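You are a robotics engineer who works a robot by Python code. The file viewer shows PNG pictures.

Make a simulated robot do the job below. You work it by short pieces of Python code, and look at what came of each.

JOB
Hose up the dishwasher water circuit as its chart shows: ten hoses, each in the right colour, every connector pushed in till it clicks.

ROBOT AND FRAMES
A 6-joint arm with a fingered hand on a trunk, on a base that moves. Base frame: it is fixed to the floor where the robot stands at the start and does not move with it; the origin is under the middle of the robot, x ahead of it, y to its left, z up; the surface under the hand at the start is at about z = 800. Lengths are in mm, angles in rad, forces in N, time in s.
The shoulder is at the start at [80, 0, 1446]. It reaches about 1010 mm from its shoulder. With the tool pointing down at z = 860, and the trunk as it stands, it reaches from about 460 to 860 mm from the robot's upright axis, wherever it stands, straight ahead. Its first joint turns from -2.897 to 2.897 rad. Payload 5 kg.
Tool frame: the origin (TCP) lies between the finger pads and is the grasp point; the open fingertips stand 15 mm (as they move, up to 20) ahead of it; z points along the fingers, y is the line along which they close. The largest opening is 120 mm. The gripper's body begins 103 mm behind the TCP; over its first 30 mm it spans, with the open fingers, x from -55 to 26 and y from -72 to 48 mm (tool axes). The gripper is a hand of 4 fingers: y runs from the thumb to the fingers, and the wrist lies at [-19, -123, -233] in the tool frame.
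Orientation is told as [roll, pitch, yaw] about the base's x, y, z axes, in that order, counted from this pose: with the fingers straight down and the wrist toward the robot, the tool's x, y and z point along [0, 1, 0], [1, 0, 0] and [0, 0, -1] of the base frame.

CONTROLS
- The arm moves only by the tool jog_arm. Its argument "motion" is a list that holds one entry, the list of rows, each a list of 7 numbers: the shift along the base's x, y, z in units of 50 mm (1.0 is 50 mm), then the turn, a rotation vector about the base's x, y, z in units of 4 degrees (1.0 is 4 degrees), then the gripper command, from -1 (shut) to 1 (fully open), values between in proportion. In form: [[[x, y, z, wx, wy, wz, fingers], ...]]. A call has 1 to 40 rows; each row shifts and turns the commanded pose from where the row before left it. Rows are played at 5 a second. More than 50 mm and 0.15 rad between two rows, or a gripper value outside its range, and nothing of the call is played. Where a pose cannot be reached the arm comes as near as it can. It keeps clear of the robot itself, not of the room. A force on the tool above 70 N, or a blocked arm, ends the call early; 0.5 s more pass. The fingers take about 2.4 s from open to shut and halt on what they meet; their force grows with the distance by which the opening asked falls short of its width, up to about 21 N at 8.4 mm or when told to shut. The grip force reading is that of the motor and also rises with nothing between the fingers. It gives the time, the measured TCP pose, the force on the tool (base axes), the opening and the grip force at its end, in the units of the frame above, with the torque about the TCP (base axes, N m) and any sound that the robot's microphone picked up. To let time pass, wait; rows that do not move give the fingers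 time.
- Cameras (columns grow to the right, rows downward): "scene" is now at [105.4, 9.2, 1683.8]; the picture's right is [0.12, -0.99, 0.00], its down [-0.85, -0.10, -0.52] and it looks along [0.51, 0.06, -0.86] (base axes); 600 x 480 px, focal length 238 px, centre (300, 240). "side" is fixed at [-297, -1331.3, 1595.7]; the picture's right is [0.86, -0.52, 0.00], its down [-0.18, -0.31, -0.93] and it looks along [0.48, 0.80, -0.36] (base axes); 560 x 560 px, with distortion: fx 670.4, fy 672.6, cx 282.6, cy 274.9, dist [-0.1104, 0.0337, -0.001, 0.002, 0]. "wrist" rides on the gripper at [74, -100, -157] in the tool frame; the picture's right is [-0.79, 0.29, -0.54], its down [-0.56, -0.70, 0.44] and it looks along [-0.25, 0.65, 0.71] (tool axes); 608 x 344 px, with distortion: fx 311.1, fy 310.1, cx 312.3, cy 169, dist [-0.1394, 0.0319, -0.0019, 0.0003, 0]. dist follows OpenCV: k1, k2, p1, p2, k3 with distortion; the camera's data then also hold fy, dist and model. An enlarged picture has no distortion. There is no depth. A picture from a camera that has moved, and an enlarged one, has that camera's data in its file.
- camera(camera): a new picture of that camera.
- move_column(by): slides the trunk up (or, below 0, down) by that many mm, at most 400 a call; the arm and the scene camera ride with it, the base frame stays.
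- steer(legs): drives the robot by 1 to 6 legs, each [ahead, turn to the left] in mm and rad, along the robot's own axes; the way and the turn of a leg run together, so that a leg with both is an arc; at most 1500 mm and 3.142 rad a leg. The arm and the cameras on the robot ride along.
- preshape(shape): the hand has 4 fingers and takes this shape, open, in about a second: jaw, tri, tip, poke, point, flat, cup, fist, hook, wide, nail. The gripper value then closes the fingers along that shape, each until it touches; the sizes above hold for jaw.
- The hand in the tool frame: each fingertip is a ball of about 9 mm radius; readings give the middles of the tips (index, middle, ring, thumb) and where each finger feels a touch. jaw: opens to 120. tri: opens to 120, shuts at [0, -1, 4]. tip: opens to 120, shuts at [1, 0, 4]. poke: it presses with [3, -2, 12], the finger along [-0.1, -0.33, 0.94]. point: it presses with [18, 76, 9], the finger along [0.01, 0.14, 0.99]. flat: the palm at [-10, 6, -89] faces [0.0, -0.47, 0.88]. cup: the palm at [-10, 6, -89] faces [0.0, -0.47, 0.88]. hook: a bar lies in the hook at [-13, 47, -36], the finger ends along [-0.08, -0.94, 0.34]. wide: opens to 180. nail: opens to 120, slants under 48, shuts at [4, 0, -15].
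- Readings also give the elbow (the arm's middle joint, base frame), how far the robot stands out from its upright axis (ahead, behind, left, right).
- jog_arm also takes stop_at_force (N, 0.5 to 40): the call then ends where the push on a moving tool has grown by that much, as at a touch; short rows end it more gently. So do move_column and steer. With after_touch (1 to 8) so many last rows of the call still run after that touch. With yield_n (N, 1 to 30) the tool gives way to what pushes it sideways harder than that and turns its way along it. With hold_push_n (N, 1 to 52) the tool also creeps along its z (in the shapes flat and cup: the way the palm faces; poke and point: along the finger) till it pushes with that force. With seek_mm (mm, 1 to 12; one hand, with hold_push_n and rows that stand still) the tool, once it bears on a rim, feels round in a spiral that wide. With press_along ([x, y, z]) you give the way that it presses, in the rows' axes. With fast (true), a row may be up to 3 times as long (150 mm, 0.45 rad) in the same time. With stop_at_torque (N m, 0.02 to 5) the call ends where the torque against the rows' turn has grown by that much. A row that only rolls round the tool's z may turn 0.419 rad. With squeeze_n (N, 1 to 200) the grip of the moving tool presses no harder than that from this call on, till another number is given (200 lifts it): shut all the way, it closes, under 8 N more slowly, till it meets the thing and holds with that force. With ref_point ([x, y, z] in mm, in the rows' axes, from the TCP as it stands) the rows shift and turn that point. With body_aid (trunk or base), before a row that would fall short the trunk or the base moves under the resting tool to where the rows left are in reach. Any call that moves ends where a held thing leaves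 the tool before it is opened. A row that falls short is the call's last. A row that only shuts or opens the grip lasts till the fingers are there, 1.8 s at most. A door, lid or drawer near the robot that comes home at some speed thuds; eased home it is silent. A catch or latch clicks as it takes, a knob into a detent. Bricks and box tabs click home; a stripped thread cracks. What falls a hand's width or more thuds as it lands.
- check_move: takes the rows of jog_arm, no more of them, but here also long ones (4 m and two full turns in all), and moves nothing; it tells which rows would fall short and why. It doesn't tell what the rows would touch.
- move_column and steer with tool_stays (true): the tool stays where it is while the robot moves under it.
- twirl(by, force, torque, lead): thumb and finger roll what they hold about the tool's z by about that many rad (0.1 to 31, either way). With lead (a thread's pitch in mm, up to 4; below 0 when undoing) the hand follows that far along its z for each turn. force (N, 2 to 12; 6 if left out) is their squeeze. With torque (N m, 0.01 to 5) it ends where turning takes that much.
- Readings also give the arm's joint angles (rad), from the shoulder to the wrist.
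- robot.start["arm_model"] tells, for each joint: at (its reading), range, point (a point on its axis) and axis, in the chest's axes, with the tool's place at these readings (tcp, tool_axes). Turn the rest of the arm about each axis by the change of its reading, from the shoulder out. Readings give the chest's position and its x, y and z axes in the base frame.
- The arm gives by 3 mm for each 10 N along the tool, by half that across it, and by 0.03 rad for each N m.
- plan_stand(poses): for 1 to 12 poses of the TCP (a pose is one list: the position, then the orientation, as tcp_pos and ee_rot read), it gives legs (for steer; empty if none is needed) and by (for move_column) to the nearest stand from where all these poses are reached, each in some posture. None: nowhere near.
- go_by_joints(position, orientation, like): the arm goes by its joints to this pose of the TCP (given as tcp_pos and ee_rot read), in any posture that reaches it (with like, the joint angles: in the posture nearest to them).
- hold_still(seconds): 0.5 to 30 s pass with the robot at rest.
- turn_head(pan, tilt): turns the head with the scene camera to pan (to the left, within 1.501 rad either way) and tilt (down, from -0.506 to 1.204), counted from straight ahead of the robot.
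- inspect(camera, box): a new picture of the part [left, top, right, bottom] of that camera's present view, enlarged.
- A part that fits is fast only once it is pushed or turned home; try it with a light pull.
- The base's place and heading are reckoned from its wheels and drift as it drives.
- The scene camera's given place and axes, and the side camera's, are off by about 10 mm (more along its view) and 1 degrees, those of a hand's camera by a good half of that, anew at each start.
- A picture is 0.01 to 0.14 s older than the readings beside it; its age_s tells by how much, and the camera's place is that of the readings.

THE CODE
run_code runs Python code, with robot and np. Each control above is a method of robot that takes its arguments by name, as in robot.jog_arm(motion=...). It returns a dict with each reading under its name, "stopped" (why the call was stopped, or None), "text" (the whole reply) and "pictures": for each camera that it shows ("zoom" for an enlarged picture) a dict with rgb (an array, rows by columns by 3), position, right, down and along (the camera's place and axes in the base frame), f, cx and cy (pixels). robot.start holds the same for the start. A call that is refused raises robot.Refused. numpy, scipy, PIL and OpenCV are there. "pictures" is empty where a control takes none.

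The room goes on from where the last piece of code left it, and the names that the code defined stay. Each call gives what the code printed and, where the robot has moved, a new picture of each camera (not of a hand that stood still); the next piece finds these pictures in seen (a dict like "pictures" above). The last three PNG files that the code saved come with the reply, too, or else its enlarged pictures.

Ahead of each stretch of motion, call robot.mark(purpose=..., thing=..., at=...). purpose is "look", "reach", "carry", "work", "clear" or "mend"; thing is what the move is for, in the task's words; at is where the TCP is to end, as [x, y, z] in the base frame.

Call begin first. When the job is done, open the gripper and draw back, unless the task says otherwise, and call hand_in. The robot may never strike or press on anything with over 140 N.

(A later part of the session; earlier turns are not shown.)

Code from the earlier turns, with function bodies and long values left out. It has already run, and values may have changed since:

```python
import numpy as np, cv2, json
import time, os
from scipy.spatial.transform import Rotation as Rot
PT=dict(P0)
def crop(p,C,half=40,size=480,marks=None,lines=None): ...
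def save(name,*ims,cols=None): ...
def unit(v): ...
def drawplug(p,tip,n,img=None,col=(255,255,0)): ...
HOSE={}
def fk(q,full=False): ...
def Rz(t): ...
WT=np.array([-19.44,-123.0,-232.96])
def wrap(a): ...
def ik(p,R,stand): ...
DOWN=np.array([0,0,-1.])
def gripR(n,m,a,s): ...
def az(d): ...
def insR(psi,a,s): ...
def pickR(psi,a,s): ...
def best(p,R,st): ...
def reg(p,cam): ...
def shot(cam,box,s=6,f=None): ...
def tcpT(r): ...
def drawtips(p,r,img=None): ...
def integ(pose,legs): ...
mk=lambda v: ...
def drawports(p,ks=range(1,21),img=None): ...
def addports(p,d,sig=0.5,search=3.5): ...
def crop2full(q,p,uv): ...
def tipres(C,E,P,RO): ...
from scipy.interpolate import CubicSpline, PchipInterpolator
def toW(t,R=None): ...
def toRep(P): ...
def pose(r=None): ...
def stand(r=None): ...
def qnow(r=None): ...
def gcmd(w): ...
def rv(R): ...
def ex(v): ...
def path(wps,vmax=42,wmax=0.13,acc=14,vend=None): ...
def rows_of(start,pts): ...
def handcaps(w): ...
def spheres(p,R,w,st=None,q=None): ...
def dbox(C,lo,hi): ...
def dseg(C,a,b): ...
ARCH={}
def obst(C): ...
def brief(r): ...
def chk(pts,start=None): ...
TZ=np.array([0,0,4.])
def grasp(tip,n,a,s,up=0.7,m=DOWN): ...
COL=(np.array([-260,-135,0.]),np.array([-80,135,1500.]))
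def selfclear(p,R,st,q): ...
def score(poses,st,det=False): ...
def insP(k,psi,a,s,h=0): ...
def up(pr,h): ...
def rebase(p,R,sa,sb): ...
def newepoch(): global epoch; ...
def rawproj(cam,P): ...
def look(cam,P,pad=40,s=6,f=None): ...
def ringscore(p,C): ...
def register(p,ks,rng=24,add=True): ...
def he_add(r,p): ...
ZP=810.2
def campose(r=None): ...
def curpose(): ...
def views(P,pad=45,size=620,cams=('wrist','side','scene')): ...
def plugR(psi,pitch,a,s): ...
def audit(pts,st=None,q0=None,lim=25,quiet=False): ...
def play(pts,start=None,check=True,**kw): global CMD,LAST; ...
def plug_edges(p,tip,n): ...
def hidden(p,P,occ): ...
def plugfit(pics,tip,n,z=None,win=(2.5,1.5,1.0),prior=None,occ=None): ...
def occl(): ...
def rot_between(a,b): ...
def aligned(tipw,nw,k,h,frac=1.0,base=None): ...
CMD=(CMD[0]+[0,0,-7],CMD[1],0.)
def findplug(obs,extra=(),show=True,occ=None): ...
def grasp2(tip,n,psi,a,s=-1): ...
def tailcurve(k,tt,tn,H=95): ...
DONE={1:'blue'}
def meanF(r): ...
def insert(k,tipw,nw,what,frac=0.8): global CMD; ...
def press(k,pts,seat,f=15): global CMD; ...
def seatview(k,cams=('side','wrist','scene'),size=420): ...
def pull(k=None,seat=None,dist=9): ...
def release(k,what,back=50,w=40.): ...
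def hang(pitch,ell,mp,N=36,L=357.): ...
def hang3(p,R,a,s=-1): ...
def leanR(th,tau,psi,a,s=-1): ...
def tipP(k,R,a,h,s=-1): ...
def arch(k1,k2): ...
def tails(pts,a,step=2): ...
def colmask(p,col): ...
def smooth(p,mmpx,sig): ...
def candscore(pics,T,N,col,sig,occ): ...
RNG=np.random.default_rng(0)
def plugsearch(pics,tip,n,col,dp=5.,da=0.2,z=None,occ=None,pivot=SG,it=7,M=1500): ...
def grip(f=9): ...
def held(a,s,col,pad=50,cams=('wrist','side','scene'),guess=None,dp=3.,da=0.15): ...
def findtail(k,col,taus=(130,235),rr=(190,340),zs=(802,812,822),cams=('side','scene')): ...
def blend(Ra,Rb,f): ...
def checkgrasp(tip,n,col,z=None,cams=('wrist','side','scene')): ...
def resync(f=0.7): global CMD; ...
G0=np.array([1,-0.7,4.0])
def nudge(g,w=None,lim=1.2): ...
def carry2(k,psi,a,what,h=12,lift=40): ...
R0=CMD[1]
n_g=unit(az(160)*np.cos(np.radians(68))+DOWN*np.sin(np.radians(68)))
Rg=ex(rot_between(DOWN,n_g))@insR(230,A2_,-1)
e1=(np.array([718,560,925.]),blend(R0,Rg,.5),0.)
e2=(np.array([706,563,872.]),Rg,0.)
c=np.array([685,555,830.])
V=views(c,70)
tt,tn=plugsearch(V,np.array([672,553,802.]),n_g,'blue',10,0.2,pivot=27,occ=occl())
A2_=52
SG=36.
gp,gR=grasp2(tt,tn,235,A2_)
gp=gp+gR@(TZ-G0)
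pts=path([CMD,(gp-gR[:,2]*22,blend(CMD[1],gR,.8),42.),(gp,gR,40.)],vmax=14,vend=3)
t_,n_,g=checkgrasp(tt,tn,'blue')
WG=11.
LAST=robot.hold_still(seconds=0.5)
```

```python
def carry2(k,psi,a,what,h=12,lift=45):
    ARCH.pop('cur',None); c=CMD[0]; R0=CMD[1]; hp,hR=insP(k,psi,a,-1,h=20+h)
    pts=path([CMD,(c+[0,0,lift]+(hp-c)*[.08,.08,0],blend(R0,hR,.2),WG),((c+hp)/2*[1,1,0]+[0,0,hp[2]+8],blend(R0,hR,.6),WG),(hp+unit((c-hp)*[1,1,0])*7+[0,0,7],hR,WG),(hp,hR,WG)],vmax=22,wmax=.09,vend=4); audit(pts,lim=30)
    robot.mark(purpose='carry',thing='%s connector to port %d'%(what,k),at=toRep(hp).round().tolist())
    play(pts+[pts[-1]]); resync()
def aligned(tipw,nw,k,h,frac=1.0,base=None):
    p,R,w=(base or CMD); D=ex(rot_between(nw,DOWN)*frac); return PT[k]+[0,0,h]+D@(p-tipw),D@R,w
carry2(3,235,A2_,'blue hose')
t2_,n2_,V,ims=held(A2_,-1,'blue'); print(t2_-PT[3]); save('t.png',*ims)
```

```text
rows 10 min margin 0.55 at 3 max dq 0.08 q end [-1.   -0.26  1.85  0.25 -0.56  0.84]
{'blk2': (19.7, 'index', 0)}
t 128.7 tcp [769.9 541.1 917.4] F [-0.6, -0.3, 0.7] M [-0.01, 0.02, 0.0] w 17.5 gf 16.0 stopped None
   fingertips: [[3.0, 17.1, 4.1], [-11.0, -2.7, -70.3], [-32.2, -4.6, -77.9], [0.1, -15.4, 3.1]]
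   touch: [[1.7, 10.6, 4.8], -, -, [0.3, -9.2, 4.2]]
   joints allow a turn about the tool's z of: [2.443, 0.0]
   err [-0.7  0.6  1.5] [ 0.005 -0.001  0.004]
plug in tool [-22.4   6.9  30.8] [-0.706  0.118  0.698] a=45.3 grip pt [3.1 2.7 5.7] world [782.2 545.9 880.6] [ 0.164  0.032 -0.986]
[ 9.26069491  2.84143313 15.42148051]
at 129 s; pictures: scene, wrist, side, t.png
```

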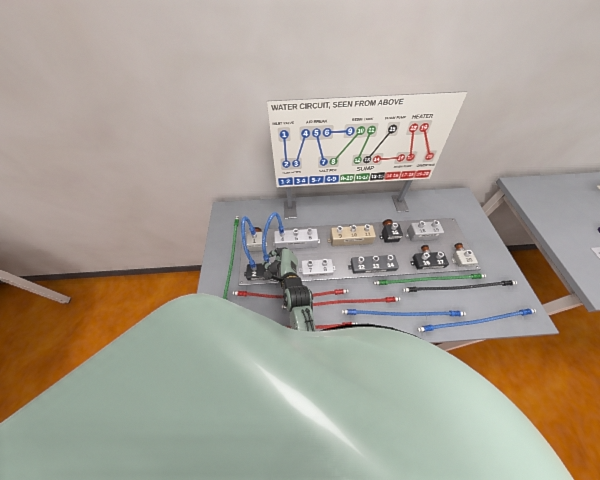

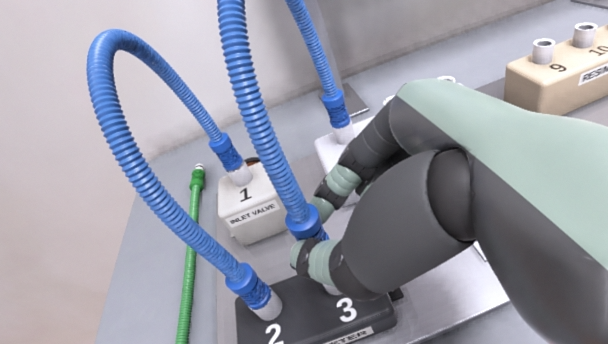

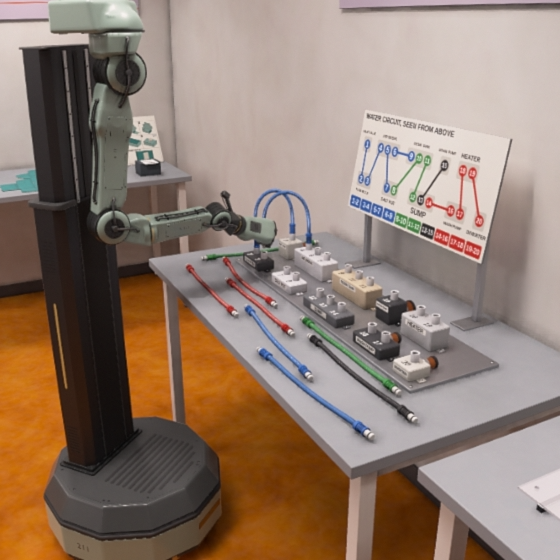

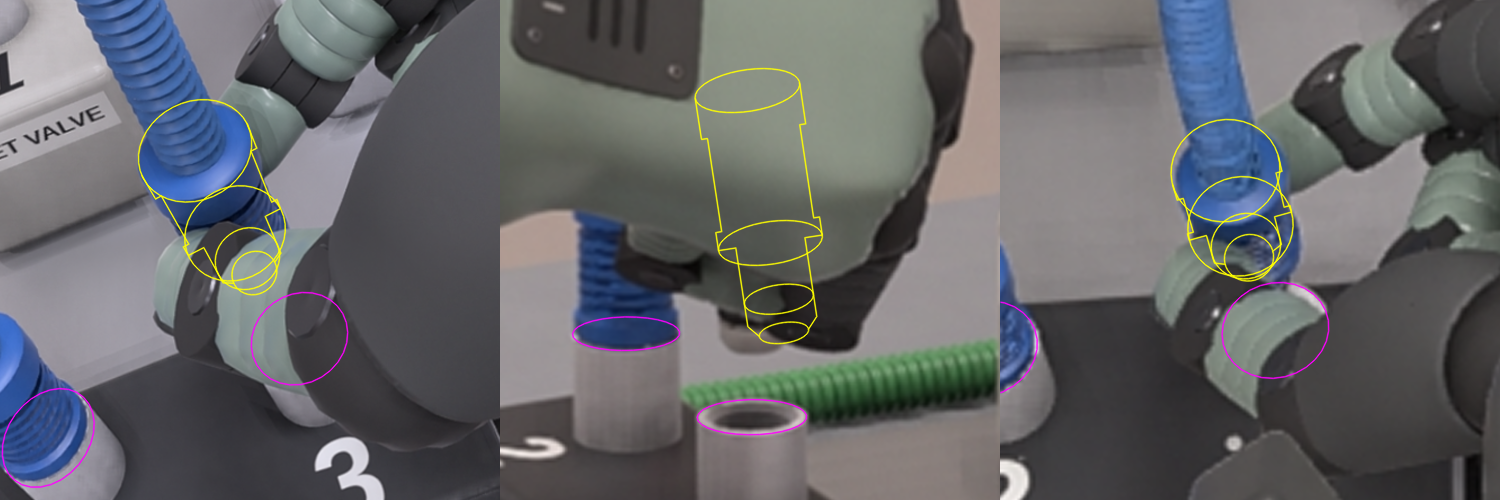

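```python
def heldfit(V,a,col,s=-1,sa=7):
    p,R=curpose(); ft=np.array(LAST['fingertips']); g=p+R@((ft[0]+ft[3])/2+[0,0,.3]); occ=occl(); out=[]
    ydir=R@unit(np.array([0,1,0.]))
    for a_ in (a-6,a,a+6,a+12):
        n0=R@np.array([s*np.sin(np.radians(a_)),0,np.cos(np.radians(a_))]); nn=R@np.array([s*np.sin(np.radians(a)),0,np.cos(np.radians(a))])
        def prior(t,n):
            d=t-n*SG-g; da=d@n; return np.r_[(d-da*n)/1.2*.5,da/2*.5,(n@ydir)/0.035*.5,(n-nn)/np.radians(sa)*.5]
        t,n=plugfit(V,g+n0*SG,n0,win=(2.5,1.5,1.,.8),prior=prior,occ=occ)
        out.append((candscore(V,t[None],n[None],col,0.9,occ)[0]-2*(prior(t,n)**2).sum(),t,n))
    out.sort(key=lambda o:-o[0]); print('cands',[(round(o[0],1),(o[1]-out[0][1]).round(1).tolist()) for o in out]); return out[0][1:]
def held(a,s,col,pad=50,cams=('wrist','side','scene'),V=None):
    p,R=curpose(); n_=R@np.array([s*np.sin(np.radians(a)),0,np.cos(np.radians(a))]); c=p+R@TZ+n_*(SG-20)
    V=V or views(c,pad+5,cams=cams); t2_,n2_=heldfit(V,a,col,s); nt=R.T@n2_
    print('plug in tool',(R.T@(t2_-p)).round(1),nt.round(3),'a=%.1f'%np.degrees(np.arctan2(s*nt[0],nt[2])),'grip pt',(R.T@(t2_-n2_*SG-p)).round(1),'world',t2_.round(1),n2_.round(3))
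    return t2_,n2_,V,[drawports(q,img=drawplug(q,t2_,n2_)) for q in [crop(v,c,pad,500) for v in V]]
t2_,n2_,V,ims=held(A2_,-1,'blue',V=V); print(t2_-PT[3]); save('t.png',*ims)
```

```text
cands [(np.float64(40.7), [0.0, 0.0, 0.0]), (np.float64(40.3), [-1.4, -1.1, 0.5]), (np.float64(39.4), [1.2, 1.9, -0.4]), (np.float64(35.8), [-2.4, -4.0, 1.2])]
plug in tool [-26.6   1.6  27.5] [-0.79  -0.003  0.613] a=52.2 grip pt [1.8 1.6 5.4] world [774.8 544.6 879.2] [-0.003  0.004 -1.   ]
[ 1.83499389  1.5920509  14.0929386 ]
at 129 s; pictures: t.png
```

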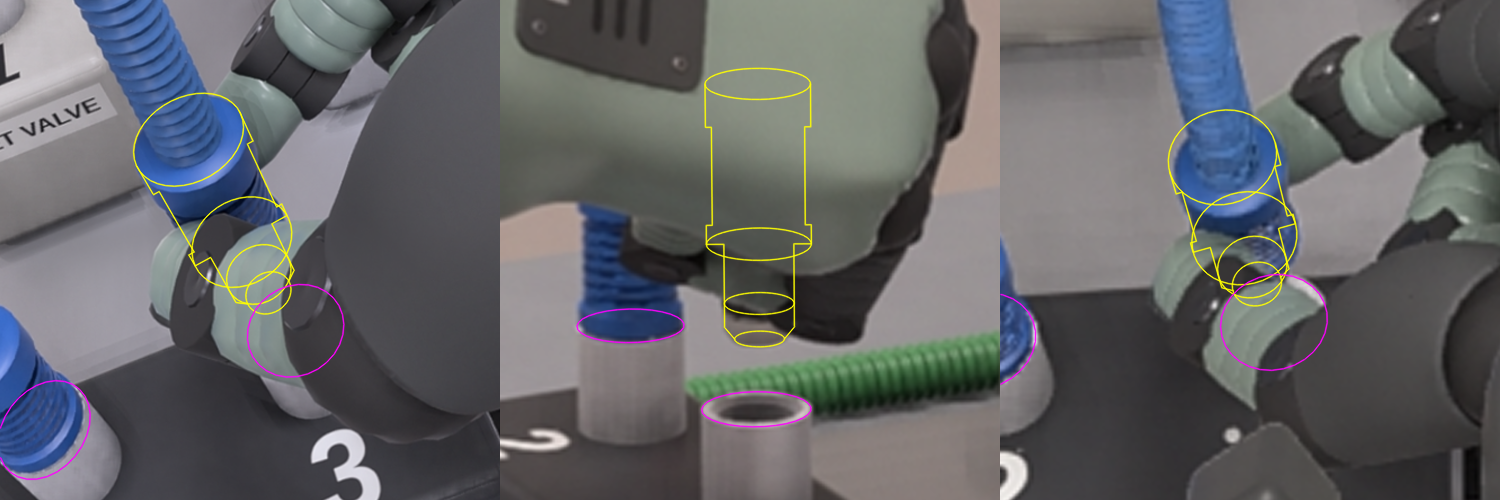

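```python
def insert(k,tipw,nw,what,frac=0.8):
    h0=tipw[2]-PT[k][2]; B0=CMD; A=lambda h:aligned(tipw,nw,k,h,frac,base=B0); h1=min(h0,max(h0*.5,4))
    pts=path([CMD,A(h1)],vmax=6,wmax=.06,acc=6)+[A(h) for h in (3,0,-3,-6,-9) if h<h1]
    m,wo,_=audit(pts+[A(-26)],lim=12)
    robot.mark(purpose='work',thing='%s connector into port %d'%(what,k),at=toRep(A(-20)[0]).round().tolist())
    play(pts,stop_at_force=7)
    if LAST['stopped']: print('stopped before the nose was in'); return False
    return press(k,[(*A(h)[:2],0.) for h in np.arange(-11,-37.1,-2)],None)
ok=insert(3,t2_+[-.6,-.8,0],n2_,'blue hose'); print(ok)
save('t.png',*seatview(3))
```

```text
rows 8 min margin 0.72 at 0 max dq 0.06 q end [-0.99 -0.25  1.73  0.32 -0.45  0.76]
{'ports': (2.5, 'index', 7)}
t 130.6 tcp [769.4 540.  894.9] F [0.4, 0.2, 2.6] M [0.0, -0.03, 0.02] w 16.6 gf 12.4 stopped None
   fingertips: [[1.8, 15.6, 5.4], [-11.0, -2.7, -70.3], [-32.2, -4.6, -77.9], [1.0, -16.3, 3.1]]
   touch: [[1.8, 9.8, 4.9], -, -, [2.7, -9.0, 4.1]]
   joints allow a turn about the tool's z of: [2.618, 0.0]
   err [ 0.7 -0.6  1.3] [-0.002 -0.002  0.002]
t 133.7 tcp [769.3 539.9 880.1] F [0.7, -0.9, 0.0] M [-0.02, 0.01, -0.07] w 15.7 gf 21.2 stopped stopped in row 13: the force on the tool changed by as much as was asked; the commanded pose now lies on the row's line, as far along as the tool got
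   fingertips: [[1.8, 15.6, 5.4], [-11.0, -2.7, -70.3], [-32.2, -4.6, -77.9], [1.2, -16.1, 3.1]]
   touch: [[2.3, 11.3, 5.2], -, -, [2.7, -8.8, 3.8]]
   joints allow a turn about the tool's z of: [2.618, 0.0]
   heard: snap
   stopped in row 13: the force on the tool changed by as much as was asked; the commanded pose now lies on the row's line, as far along as the tool got
t 135.0 tcp [768.9 538.8 882.1] F [-1.0, -0.5, -3.8] M [-0.01, 0.01, -0.04] w 15.0 gf 20.8 stopped stopped in row 4: the force on the tool changed by as much as was asked; the commanded pose now lies on the row's line, as far along as the tool got
   fingertips: [[1.8, 15.6, 5.4], [-11.0, -2.7, -70.3], [-32.2, -4.6, -77.9], [0.7, -15.6, 2.6]]
   touch: [[1.1, 10.7, 4.7], -, -, [2.1, -8.5, 4.2]]
   joints allow a turn about the tool's z of: [2.618, 0.0]
   stopped in row 4: the force on the tool changed by as much as was asked; the commanded pose now lies on the row's line, as far along as the tool got
pull holds rise 1.7
True
at 135 s; pictures: scene, wrist, side, t.png
```

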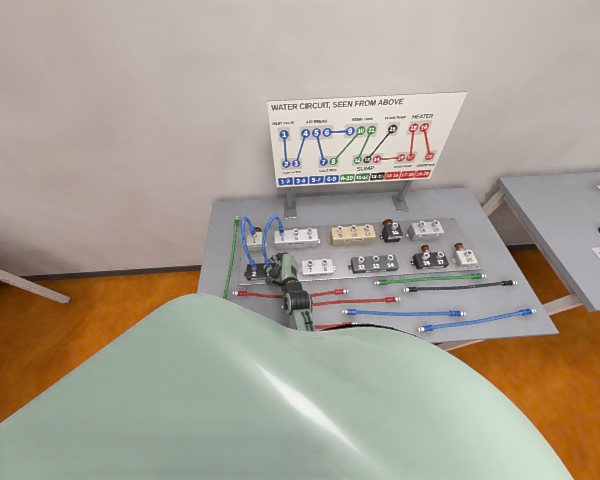

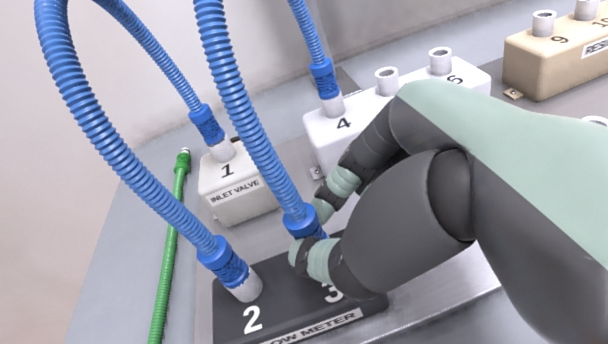

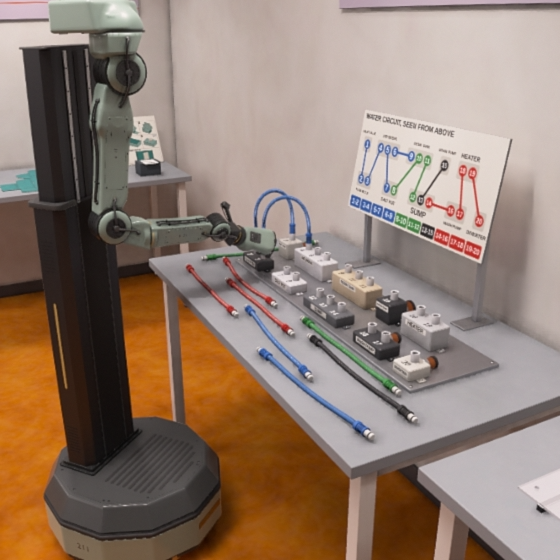

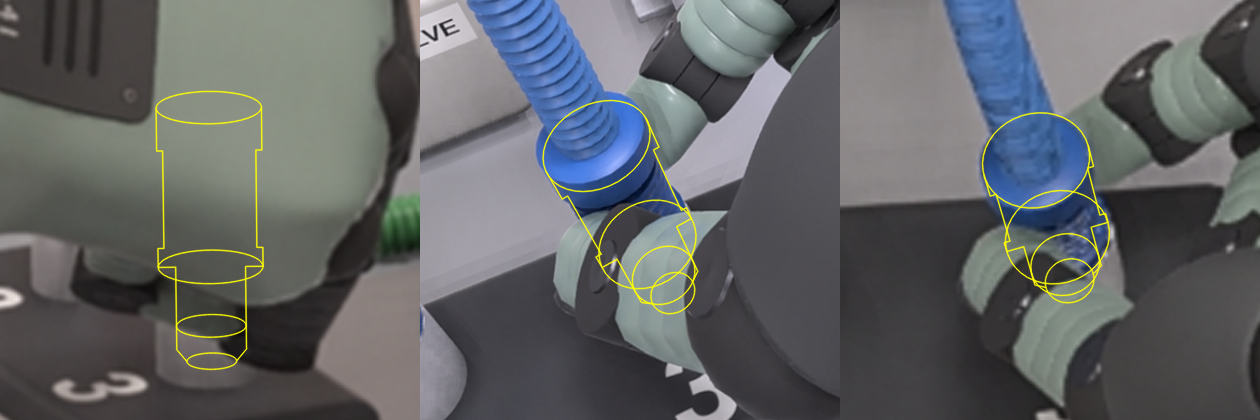

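```python
DONE[3]='blue'; w1=release(3,'blue hose'); ARCH['3-4']=arch(4,3)
SG=36.; A1_=52
def selfclear(p,R,st,q):
    C,r,nm=spheres(p,R,30,st,q); B=(C-[st[0],st[1],0])@Rz(st[2]); return (dbox(B,*COL)-r-np.where(np.isin(nm,['upper','fore']),25,0)).min()
def tailpose(k,tau,psi,r=265):
    n=az(tau)*np.cos(np.radians(65))+DOWN*np.sin(np.radians(65)); return grasp2(PT[k]*[1,1,0]+az(tau)*r+[0,0,802],n,psi,50)
NEED={'B4':grasp(*HOSE['B4'][1],A1_,-1),'G2':grasp(*HOSE['G2'][1],A1_,-1),'K':grasp(*HOSE['K'][1],A1_,-1),'R1':grasp(*HOSE['R1'][1],A1_,-1),'R2':grasp(*HOSE['R2'][1],A1_,-1),'R3':grasp(*HOSE['R3'][1],A1_,-1),
'i6':insP(6,268,56,-1),'i9':insP(9,270,52,-1),'i8':insP(8,235,52,-1),'i11':insP(11,268,56,-1),'i13':insP(13,225,50,-1),'i14':insP(14,195,50,-1),'i16':insP(16,266,56,-1),'i19':insP(19,262,56,-1),'i20':insP(20,240,52,-1),
't6':tailpose(6,200,225),'t11':tailpose(11,175,232),'t16':tailpose(16,125,215,290),'t19':tailpose(19,185,240)}
def sc1(pr,x,y,h,zs=(1400,1450,1500,1550)): return max(score([pr],(x,y,np.radians(h),z)) for z in zs)
t0=time.time(); R_=[]
for x in (150,200,250):
    for y in (-50,20,90,160,230):
        for h in (-94,-70,-45,-20,0):
            v=[sc1(pr,x,y,h) for pr in NEED.values()]; R_.append((sum(min(a,.15) for a in v),x,y,h,v))
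R_.sort(key=lambda r:-r[0]); print(time.time()-t0); print(' '*16,' '.join('%5s'%k for k in NEED))
for r in R_[:12]: print('%4d %4d %4d  '%r[1:4],' '.join('%5.2f'%a for a in r[4]))
st=stand()
for z in (1400,1440,1480): print(z,[round(score([pr],(*st[:3],z)),2) for pr in (grasp(*HOSE['B3'][1],A1_,-1),insP(5,268,56,-1),insP(7,235,52,-1),tailpose(5,195,240),grasp(*HOSE['G1'][0],60,-1),grasp(*HOSE['G1'][0],88,1),grasp(*HOSE['G1'][0],88,-1))])
```

```text
t 136.7 tcp [769.8 539.8 882.4] F [0.7, -0.1, 1.0] M [0.02, 0.02, 0.04] w 42.1 gf 0.0 stopped None
   mean force: [-0.27, -0.31, -0.85]
   fingertips: [[0.0, 30.3, 4.8], [-10.6, -5.1, -56.2], [-32.4, -9.5, -66.0], [-0.9, -30.8, 3.0]]
   joints allow a turn about the tool's z of: [2.618, 0.0]
   err [0.2 1.1 0.6] [ 0.001 -0.001  0.   ]
14.89681077003479
                    B4    G2     K    R1    R2    R3    i6    i9    i8   i11   i13   i14   i16   i19   i20    t6   t11   t16   t19
 150   20  -45    0.18  0.55  0.60  0.34  0.60  0.04  0.52  0.60  0.60  0.60  0.51  0.60  0.60  0.49  0.60  0.60  0.43  0.25  0.67
 150  -50  -20   -0.04  0.41  0.34  0.42  0.56  0.31  0.48  0.60  0.60  0.60  0.48  0.60  0.62  0.60  0.67  0.64  0.33  0.05  0.62
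 200   20  -45    0.05  0.28  0.38  0.21  0.54 -0.12  0.58  0.60  0.60  0.60  0.34  0.51  0.63  0.60  0.66  0.58  0.24  0.39  0.63
 200  -50  -20   -0.02 -0.05  0.17  0.32  0.47  0.22  0.53  0.60  0.60  0.60  0.30  0.45  0.67  0.60  0.67  0.62  0.07  0.17  0.48
 150   90  -45    0.60  0.60  0.60  0.47  0.60  0.16  0.60  0.60  0.60  0.60  0.39  0.55  0.57 -0.05  0.60  0.61  0.30 -0.25  0.67
 150  -50    0    0.33  0.42  0.46  0.39  0.58  0.33  0.53  0.60  0.60  0.60  0.33  0.54  0.60  0.60  0.64  0.66  0.12 -0.46  0.63
 150   20  -20    0.43  0.51  0.60  0.51  0.61  0.40  0.59  0.60  0.60  0.60  0.28  0.45  0.60  0.47  0.60  0.63  0.11 -0.47  0.67
 150  -50  -45   -0.37  0.53  0.34  0.24  0.48 -0.12  0.39  0.60  0.60  0.60  0.60  0.60  0.62  0.60  0.67  0.52  0.57  0.56  0.62
 200   90  -45    0.59  0.47  0.60  0.36  0.58 -0.03  0.60  0.60  0.60  0.60  0.19  0.37  0.56  0.45  0.60  0.60 -0.02 -0.43  0.67
 250   20  -45    0.03 -0.13  0.25  0.09  0.34 -0.34  0.60  0.60  0.60  0.67  0.27  0.46  0.62  0.60  0.67  0.47  0.14  0.39  0.60
 250  -50  -20    0.17 -0.47 -0.05  0.36  0.38  0.29  0.57  0.60  0.60  0.67  0.11  0.33  0.63  0.60  0.64  0.61 -0.08  0.26  0.26
 200   20  -20    0.38  0.26  0.48  0.41  0.54  0.31  0.60  0.60  0.60  0.60  0.02  0.26  0.61  0.58  0.60  0.61 -0.27 -0.54  0.64
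1400 [np.float64(0.6), np.float64(0.6), np.float64(0.28), np.float64(0.34), np.float64(-0.14), np.float64(0.5), np.float64(-0.18)]
1440 [np.float64(0.6), np.float64(0.6), np.float64(0.28), np.float64(0.29), -1.0, np.float64(0.6), np.float64(-0.06)]
1480 [np.float64(0.6), np.float64(0.55), np.float64(0.32), np.float64(0.29), -1.0, np.float64(0.6), np.float64(0.07)]
at 137 s; pictures: scene, wrist, side
```

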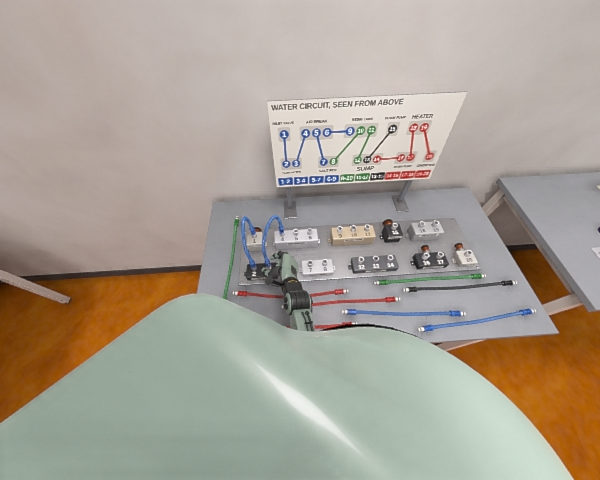

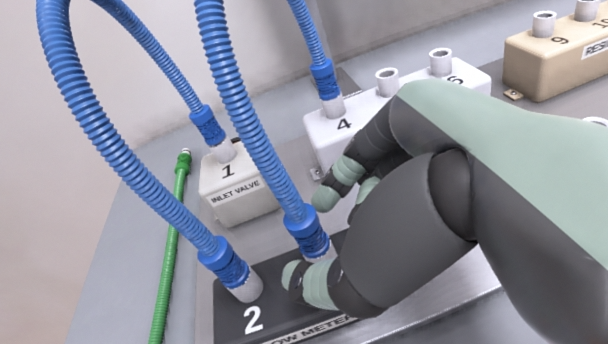

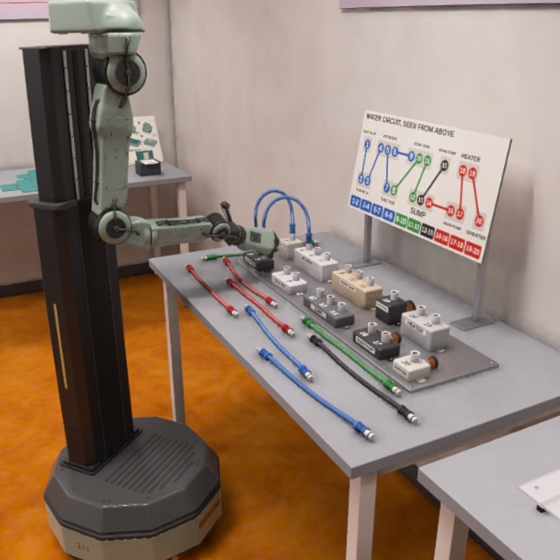

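```python
tip,n=HOSE['G1'][0]; st=stand(); print(tip,n,st)
for s_ in (-1,1):
    for z in (1481,1520,1555):
        print(s_,z,[ (a,round(float(score([grasp(tip,n,a,s_),up(grasp(tip,n,a,s_),40)],(*st[:3],z))),2)) for a in (70,80,90,100,110,120)])
for a in (70,90,110):
    print('lay s+1',a,[(ps,round(float(score([grasp(np.array([555,330,ZP]),az(ps),a,1)],st)),2)) for ps in (180,200,220,240,260)])
    print('lay s-1',a,[(ps,round(float(score([grasp(np.array([555,330,ZP]),az(ps),a,-1)],st)),2)) for ps in (200,220,240,260)])
for t in ([555,330],[552,250],[548,170]):
    print(t,[(h,round(sc1(grasp(np.array([*t,ZP]),az(266),A1_,-1),160,30,h),2)) for h in (-45,-35,-25)])
```

```text
[626.60065828 737.13965446 810.20062616] [-9.92440850e-01  1.22723889e-01 -7.33733253e-05] [ 2.36431845e+02  5.05000255e+02 -9.51542509e-01  1.48130000e+03]
-1 1481 [(70, -1.0), (80, -0.07), (90, -0.05), (100, -0.01), (110, 0.03), (120, -0.07)]
-1 1520 [(70, -1.0), (80, -1.0), (90, 0.07), (100, 0.1), (110, 0.05), (120, -0.07)]
-1 1555 [(70, -1.0), (80, -1.0), (90, -1.0), (100, 0.13), (110, 0.05), (120, -0.11)]
1 1481 [(70, 0.44), (80, 0.52), (90, 0.6), (100, 0.6), (110, 0.6), (120, 0.6)]
1 1520 [(70, 0.53), (80, 0.61), (90, 0.61), (100, 0.61), (110, 0.6), (120, 0.57)]
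1 1555 [(70, 0.44), (80, 0.64), (90, 0.62), (100, 0.61), (110, 0.6), (120, 0.47)]
lay s+1 70 [(180, -0.06), (200, -0.13), (220, -0.19), (240, -0.22), (260, -0.22)]
lay s-1 70 [(200, 0.29), (220, 0.31), (240, 0.08), (260, -0.3)]
lay s+1 90 [(180, 0.05), (200, -0.06), (220, -0.15), (240, -0.21), (260, -0.24)]
lay s-1 90 [(200, 0.09), (220, -0.2), (240, -0.56), (260, -0.85)]
lay s+1 110 [(180, 0.2), (200, 0.03), (220, -0.1), (240, -0.2), (260, -0.27)]
lay s-1 110 [(200, -0.46), (220, -0.88), (240, -0.97), (260, -0.69)]
[555, 330] [(-45, np.float64(-0.01)), (-35, np.float64(0.28)), (-25, np.float64(0.27))]
[552, 250] [(-45, np.float64(0.1)), (-35, np.float64(0.36)), (-25, np.float64(0.44))]
[548, 170] [(-45, np.float64(0.29)), (-35, np.float64(0.47)), (-25, np.float64(0.46))]
at 137 s; pictures: none, as the robot has not moved
```

```python
_obst=obst
def obst(C):
    o=_obst(C); d=[]
    for k in range(1,21):
        r=np.hypot(*(C-PT[k])[:,:2].T)-11; z=C[:,2]-PT[k][2]; d.append(np.hypot(np.maximum(r,0),np.maximum(z,0))+np.minimum(np.maximum(r,z),0))
    o['ports']=np.min(d,0); return o
def reach1(tip,n,a,via,what,col,w=32.,side=0.,cams=('wrist','side'),vmax=40):
    global gp,gR
    gp,gR=grasp(tip,n,a,-1,up=2.0); gp=gp+gR[:,1]*(0.7+side)
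    W=[CMD]+[(np.array(p,float),(R if np.ndim(R) else blend(CMD[1],gR,R)),ww) for p,R,ww in via]+[(gp+[0,0,40]-n*4,gR,w),(gp,gR,w)]
    pts=path(W,vmax=vmax,vend=3.5); audit(pts,lim=45)
    robot.mark(purpose='reach',thing=what,at=toRep(gp).round().tolist())
    play(pts); resync()
    return checkgrasp(tip,n,col,z=ZP,cams=cams)
A1_=52; SG=36.; tip,n=HOSE['B3'][1]
t_,n_,g=reach1(tip,n,A1_,[(CMD[0]-CMD[1][:,2]*45+[0,0,12],0.,40.),([690,380,945],.1,38.),([560,20,925],.75,34.)],'blue hose for 5-7','blue',cams=('wrist','side','scene'))
```

```text
rows 27 min margin 0.50 at 7 max dq 0.17 q end [ 0.37  0.18  1.28  0.58 -0.72 -1.69]
{'table': (3.0, 'thumb', 26), 'blk2': (34.8, 'thumb', 0), 'ports': (19.9, 'thumb', 0), '1-2': (42.0, 'thumb', 0), '3-4': (13.4, 'index', 0), 'column': (15.3, 'upper', 5)}
NOT PLAYED: would fall short: row 4, 5, 6, 7, 8, 9, 10, 11, 12, 13, 14, 15, 16, 17, 18, 19, 20, 21, 22, 23 (row 4: the arm would meet the robot's body; short by 30.0 mm and 0.017 rad; another posture of the arm reaches the last pose; with body_aid the robot looks for a place from which the rows are in reach)
fingertips at the last pose, as now bent (base frame): [[513.0, -133.0, 811.0], [483.0, -99.0, 866.0], [478.0, -109.0, 888.0], [453.0, -122.0, 813.0]]
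Traceback (most recent call last):
  File "code74", line 17, in <module>
    t_,n_,g=reach1(tip,n,A1_,[(CMD[0]-CMD[1][:,2]*45+[0,0,12],0.,40.),([690,380,945],.1,38.),([560,20,925],.75,34.)],'blue hose for 5-7','blue',cams=('wrist','side','scene'))
            ~~~~~~^^^^^^^^^^^^^^^^^^^^^^^^^^^^^^^^^^^^^^^^^^^^^^^^^^^^^^^^^^^^^^^^^^^^^^^^^^^^^^^^^^^^^^^^^^^^^^^^^^^^^^^^^^^^^^^^^^^^^^^^^^^^^^^^^^^^^^^^^^^^^^^^^^^^^^^^^^^^
  File "code74", line 14, in reach1
    play(pts); resync()
    ~~~~^^^^^
  File "code29", line 21, in play
    if 'every row is in reach' not in tx: print('NOT PLAYED:',tx); raise RuntimeError('not in reach')
                                                                   ^^^^^^^^^^^^^^^^^^^^^^^^^^^^^^^^^^
RuntimeError: not in reach
at 137 s; pictures: scene, wrist, side
```

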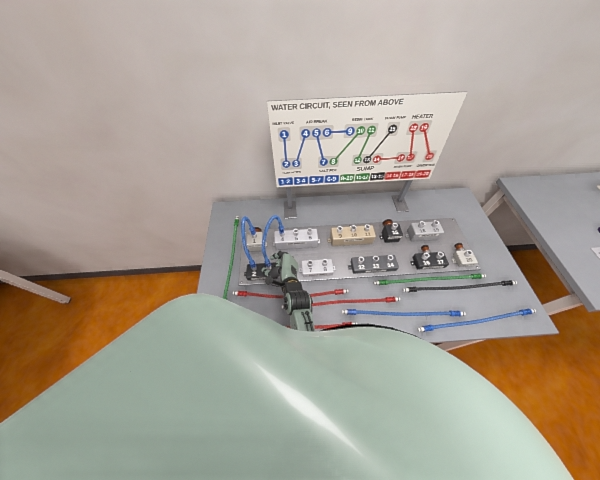

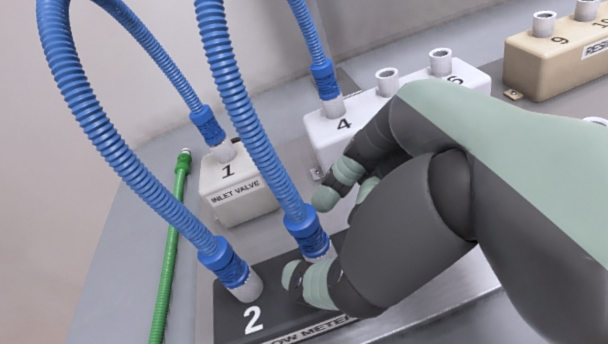

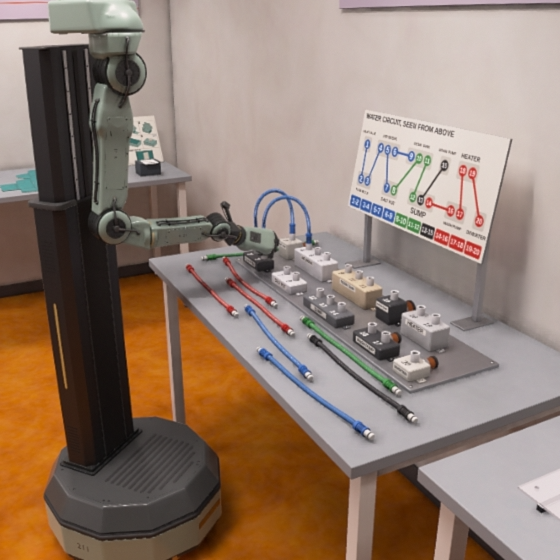

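```python
def pcost(W,st,q0,need,N=26):
    P=np.array([w[0] for w in W],float); Qs=[Rot.from_matrix(w[1]).as_quat() for w in W]
    for i in range(1,len(W)):
        if Qs[i]@Qs[i-1]<0: Qs[i]=-Qs[i]
    d=[max(np.linalg.norm(P[i+1]-P[i]),np.linalg.norm(rv(W[i+1][1]@W[i][1].T))*300,1e-3) for i in range(len(W)-1)]
    u=np.r_[0,np.cumsum(d)]; uu=np.linspace(0,u[-1],N+1)[1:]; PP=PchipInterpolator(u,P)(uu); RR=Rot.from_quat(PchipInterpolator(u,np.array(Qs))(uu)).as_matrix()
    c=u[-1]*0.02; q=q0; Cs=[];rs=[];arm=[];far=[]
    for p,R,x in zip(PP,RR,uu):
        s=ik(p,R,st)
        if not s: c+=60+ (np.linalg.norm(p+R@WT-[st[0],st[1],st[3]])-700)*0.1; continue
        qq,m=min(s,key=lambda y:np.abs(y[0]-q)[3:].sum()); c+=np.abs(qq-q).max()*1.5+max(0,0.15-m)*150+max(0,0.25-abs(qq[4]))*30; q=qq
        C=p+HC_@R.T; _,_,pts_,_=fk(qq,True); pts_=pts_@Rz(st[2]).T+[st[0],st[1],st[3]]
        A=np.vstack([np.linspace(pts_[1],pts_[2],8)[2:],np.linspace(pts_[2],pts_[4],8)[1:]]); Cs+= [C,A]; rs+=[HR_,np.full(len(A),55.)]; arm+=[np.zeros(len(C)),np.ones(len(A))]
        far+=[np.full(len(C)+len(A),min(1,min(x,u[-1]-x)/90))]
    if not Cs: return 1e9
    C=np.vstack(Cs); r=np.concatenate(rs); arm=np.concatenate(arm); far=np.concatenate(far)
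    c+=np.maximum(0,25+22*arm-(dbox((C-[st[0],st[1],0])@Rz(st[2]),*COL)-r)).sum()*0.5
    lo=C[:,2]<1420
    dd=np.min([v for k,v in obst(C[lo]).items()],0)-r[lo]; c+=np.maximum(0,need*far[lo]-dd).sum()*0.25
    return c
HC_,HR_,_=spheres(np.zeros(3),np.eye(3),36.)
def tune(W,free,st=None,q0=None,need=35,it=120,sp=22,sr=0.08,stay=0.02,rot=True):
    st=stand() if st is None else st; q0=qnow() if q0 is None else q0; W0=list(W); W=list(W)
    dev=lambda X:sum(np.linalg.norm(X[i][0]-W0[i][0])*stay+np.linalg.norm(rv(X[i][1]@W0[i][1].T))*stay*150 for i in free)
    c=c0=pcost(W,st,q0,need)
    for k in range(it):
        X=list(W); i=free[k%len(free)]; f=RNG.choice([.4,1,2]); X[i]=(X[i][0]+RNG.normal(size=3)*sp*f,ex(RNG.normal(size=3)*sr*f*rot)@X[i][1],X[i][2])
        cx=pcost(X,st,q0,need)+dev(X)
        if cx<c: c,W=cx,X
    print('tune %.0f -> %.0f'%(c0,c),[(W[i][0]-W0[i][0]).round().tolist() for i in free]); return W
def reach1(tip,n,a,via,what,col,w=32.,side=0.,cams=('wrist','side'),vmax=40,s=-1,free=None):
    global gp,gR
    gp,gR=grasp(tip,n,a,s,up=2.0); gp=gp+gR[:,1]*(0.7+side)
    W=[CMD]+[(np.array(p,float),(R if np.ndim(R) else blend(CMD[1],gR,R)),ww) for p,R,ww in via]+[(gp+[0,0,40]-n*4,gR,w),(gp,gR,w)]
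    free=list(range(2,len(via)+1)) if free is None else free
    if free: W=tune(W,free)
    pts=path(W,vmax=vmax,vend=3.5); audit(pts,lim=45)
    robot.mark(purpose='reach',thing=what,at=toRep(gp).round().tolist())
    play(pts); resync()
    return checkgrasp(tip,n,col,z=ZP,cams=cams)
t0=time.time()
t_,n_,g=reach1(tip,n,A1_,[(CMD[0]+[-5,-36,30],ex([0,0,.15])@CMD[1],40.),([745,380,950],.12,38.),([590,20,925],.75,34.)],'blue hose for 5-7','blue',cams=('wrist','side','scene')); print(time.time()-t0)
```

```text
tune 20 -> 20 [[0.0, 0.0, 0.0], [0.0, 0.0, 0.0]]
rows 27 min margin 0.56 at 7 max dq 0.25 q end [ 0.37  0.18  1.28  0.58 -0.72 -1.69]
{'table': (3.0, 'thumb', 26), 'blk2': (32.3, 'thumb', 0), 'ports': (16.5, 'thumb', 0), '1-2': (42.5, 'thumb', 0), '3-4': (11.4, 'thumb', 0)}
t 142.4 tcp [ 493.9 -135.7  819.5] F [0.4, 3.4, 5.6] M [0.02, 0.25, -0.13] w 32.1 gf 0.0 stopped None
   fingertips: [[0.9, 25.6, 5.2], [-11.5, -4.6, -55.5], [-32.3, -8.4, -64.8], [-2.3, -26.8, 2.8]]
   joints allow a turn about the tool's z of: [0.524, -2.443]
   err [-0.1  2.2  3.7] [0.004 0.006 0.002]
moved [-0.1 -0.1  0. ] [ 0. -0. -0.] grip point in tool [ 1.7 -0.4  9.8]
17.451030015945435
at 142 s; pictures: scene, wrist, side, t.png
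```

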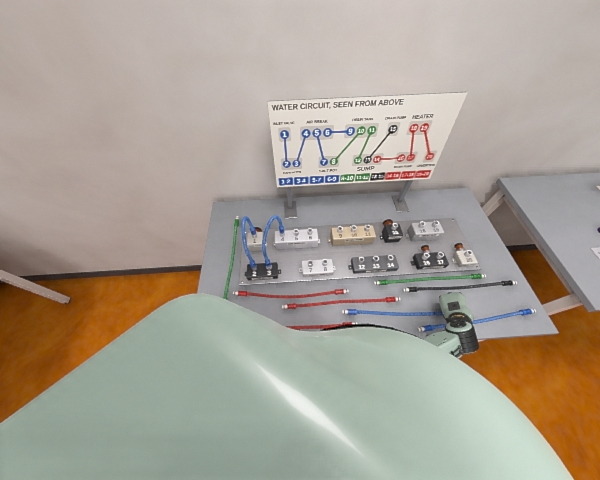

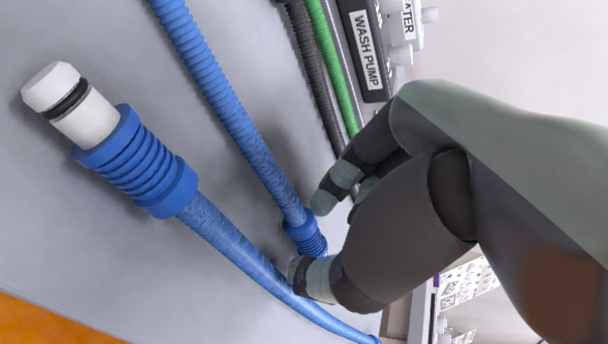

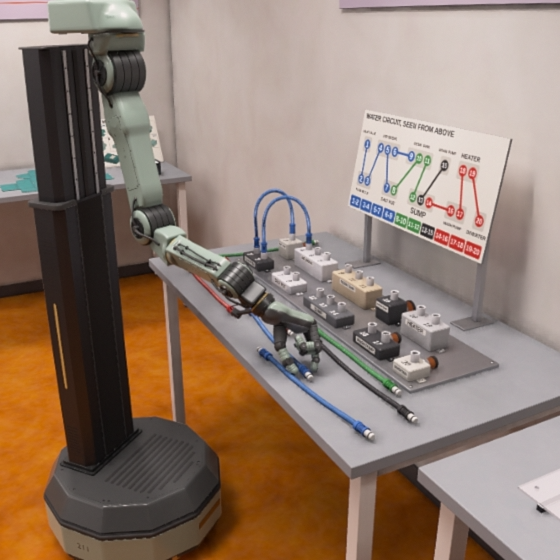

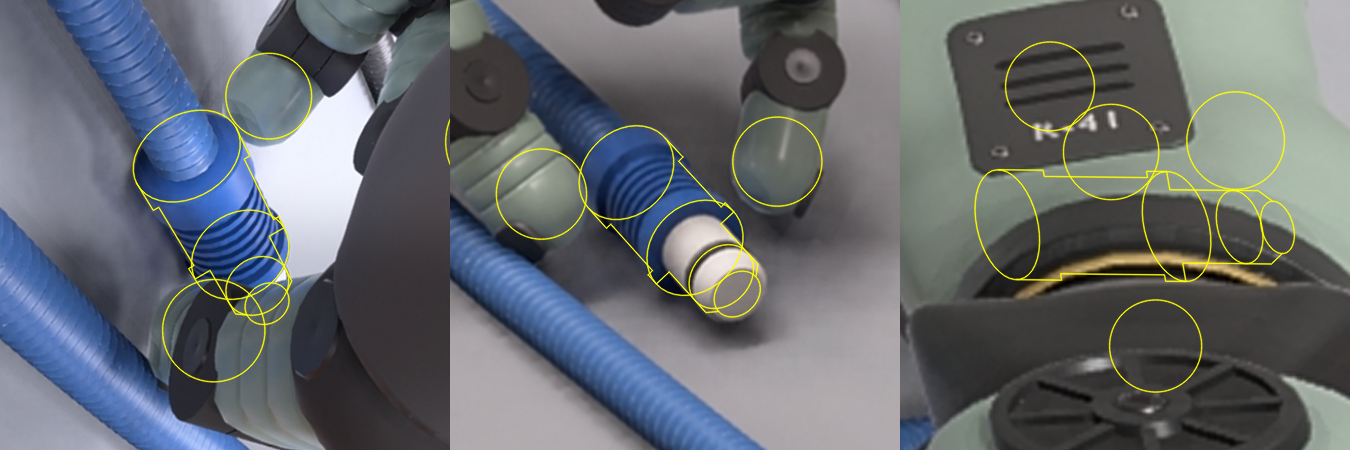

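```python
def resync(f=0.7):
    global CMD
    if np.linalg.norm(LAST['ft_force'])>2.2: return
    p,R=curpose(); CMD=(CMD[0]+f*(p-CMD[0]),blend(CMD[1],R,f*.7),CMD[2])
CMD=(gp,gR,32.)
play([(gp+gR[:,1]*2.5,gR,26.)]*3,check=False)
t_,n_,g=checkgrasp(tip,n,'blue',z=ZP,cams=('wrist','side'))
```

```text
t 143.5 tcp [ 496.  -136.8  816.4] F [-0.5, 0.2, 0.2] M [0.01, 0.0, 0.0] w 23.0 gf 0.1 stopped None
   mean force: [0.03, 0.24, 0.41]
   fingertips: [[0.4, 21.4, 4.6], [-11.8, -3.8, -55.9], [-32.9, -8.0, -66.1], [-0.6, -22.0, 3.9]]
   touch: [[5.1, 23.2, 15.4], -, -, -]
   joints allow a turn about the tool's z of: [0.524, -2.618]
   err [-0.2  1.6 -0. ] [0.006 0.002 0.004]
moved [ 1.9  0.3 -0. ] [ 0.02 -0.    0.  ] grip point in tool [ 0.4 -1.8  6.2]
at 143 s; pictures: scene, wrist, side, t.png
```

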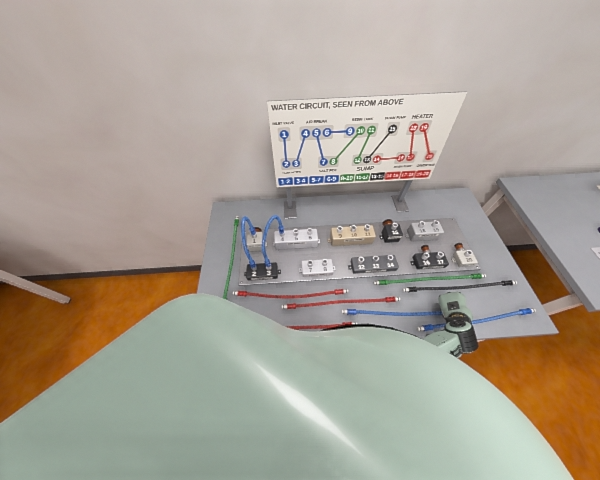

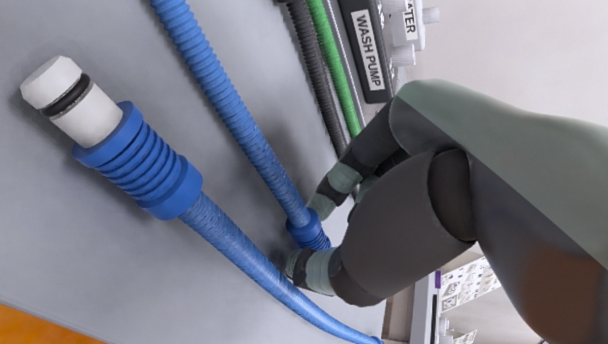

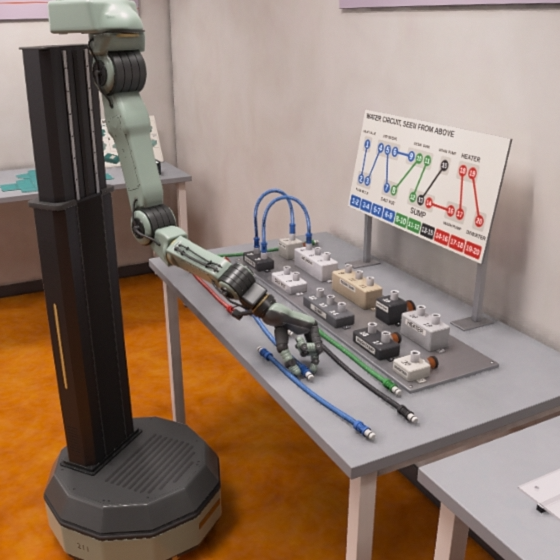

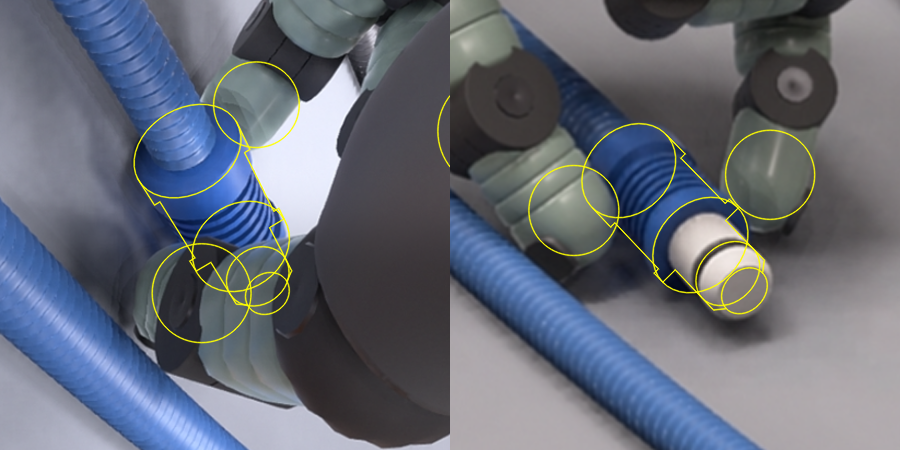

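```python
WG=11.5
def grip():
    play([(CMD[0],CMD[1],WG)],check=False); ft=np.array(LAST['fingertips']); print('shear',(ft[0]-ft[3]).round(1)); return ft[0]-ft[3]
sh=grip(); PS1=272
hR=leanR(84,190,PS1,A1_+3); hp=tipP(5,hR,A1_+3,14)
W=[CMD,(CMD[0]+[6,4,35],leanR(1,82,262,A1_),WG),(np.array([640,-70,925.]),leanR(14,104,266,A1_),WG),(np.array([800,110,985.]),leanR(48,148,272,A1_),WG),(np.array([880,330,985.]),leanR(74,184,PS1,A1_),WG),(hp+[-3,-8,22],leanR(81,190,PS1,A1_+3),WG),(hp,hR,WG)]
pts=path(W[:4],vmax=26,wmax=.09); audit(path(W,vmax=26,wmax=.09,vend=4),lim=50)
if abs(sh[0])<6:
    robot.mark(purpose='carry',thing='blue hose to port 5',at=toRep(hp).round().tolist())
    play(pts); resync(); t2_,n2_,V,ims=held(A1_,-1,'blue',cams=('wrist','side')); save('t.png',*ims)
```

```text
t 144.6 tcp [ 496.1 -136.8  816.3] F [-1.5, -0.9, -0.4] M [0.01, 0.01, 0.03] w 19.0 gf 7.9 stopped None
   mean force: [0.24, 0.0, 0.51]
   fingertips: [[2.2, 15.6, 4.7], [-10.7, -4.8, -62.0], [-33.5, -8.3, -71.1], [-0.2, -17.2, 3.1]]
   touch: [[0.6, 11.6, 6.3], -, -, [0.5, -9.9, 3.1]]
   joints allow a turn about the tool's z of: [0.524, -2.618]
   err [-0.1  1.7 -0.1] [0.006 0.002 0.004]
shear [ 2.4 32.8  1.6]
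rows 36 min margin 0.52 at 19 max dq 0.08 q end [-0.5   0.46  0.98  1.2  -1.25 -0.49]
{'table': (11.6, 'thumb', 0), 'ports': (38.9, 'curl', 35), '3-4': (45.3, 'index', 35)}
t 149.2 tcp [798.5 112.9 984.4] F [-0.3, -0.3, -0.1] M [-0.01, -0.04, -0.01] w 17.9 gf 6.5 stopped None
   fingertips: [[2.2, 15.6, 4.7], [-10.8, -3.4, -70.6], [-32.7, -5.5, -78.0], [0.1, -18.1, 2.2]]
   touch: [[2.0, 9.7, 5.3], -, -, [0.8, -9.3, 5.0]]
   joints allow a turn about the tool's z of: [2.793, -0.349]
   err [-1.1  1.9 -0.3] [ 0.006 -0.003  0.005]
cands [(np.float64(30.9), [0.0, 0.0, 0.0]), (np.float64(30.9), [0.0, 0.0, -0.0]), (np.float64(30.8), [-0.0, -0.0, -0.0]), (np.float64(14.7), [-2.2, 7.3, -4.1])]
plug in tool [-33.7  -0.6  19.4] [-0.904  0.018  0.427] a=64.7 grip pt [-1.2 -1.3  4. ] world [819.9  93.4 957.8] [ 0.554 -0.54  -0.634]
at 149 s; pictures: scene, wrist, side, t.png
```

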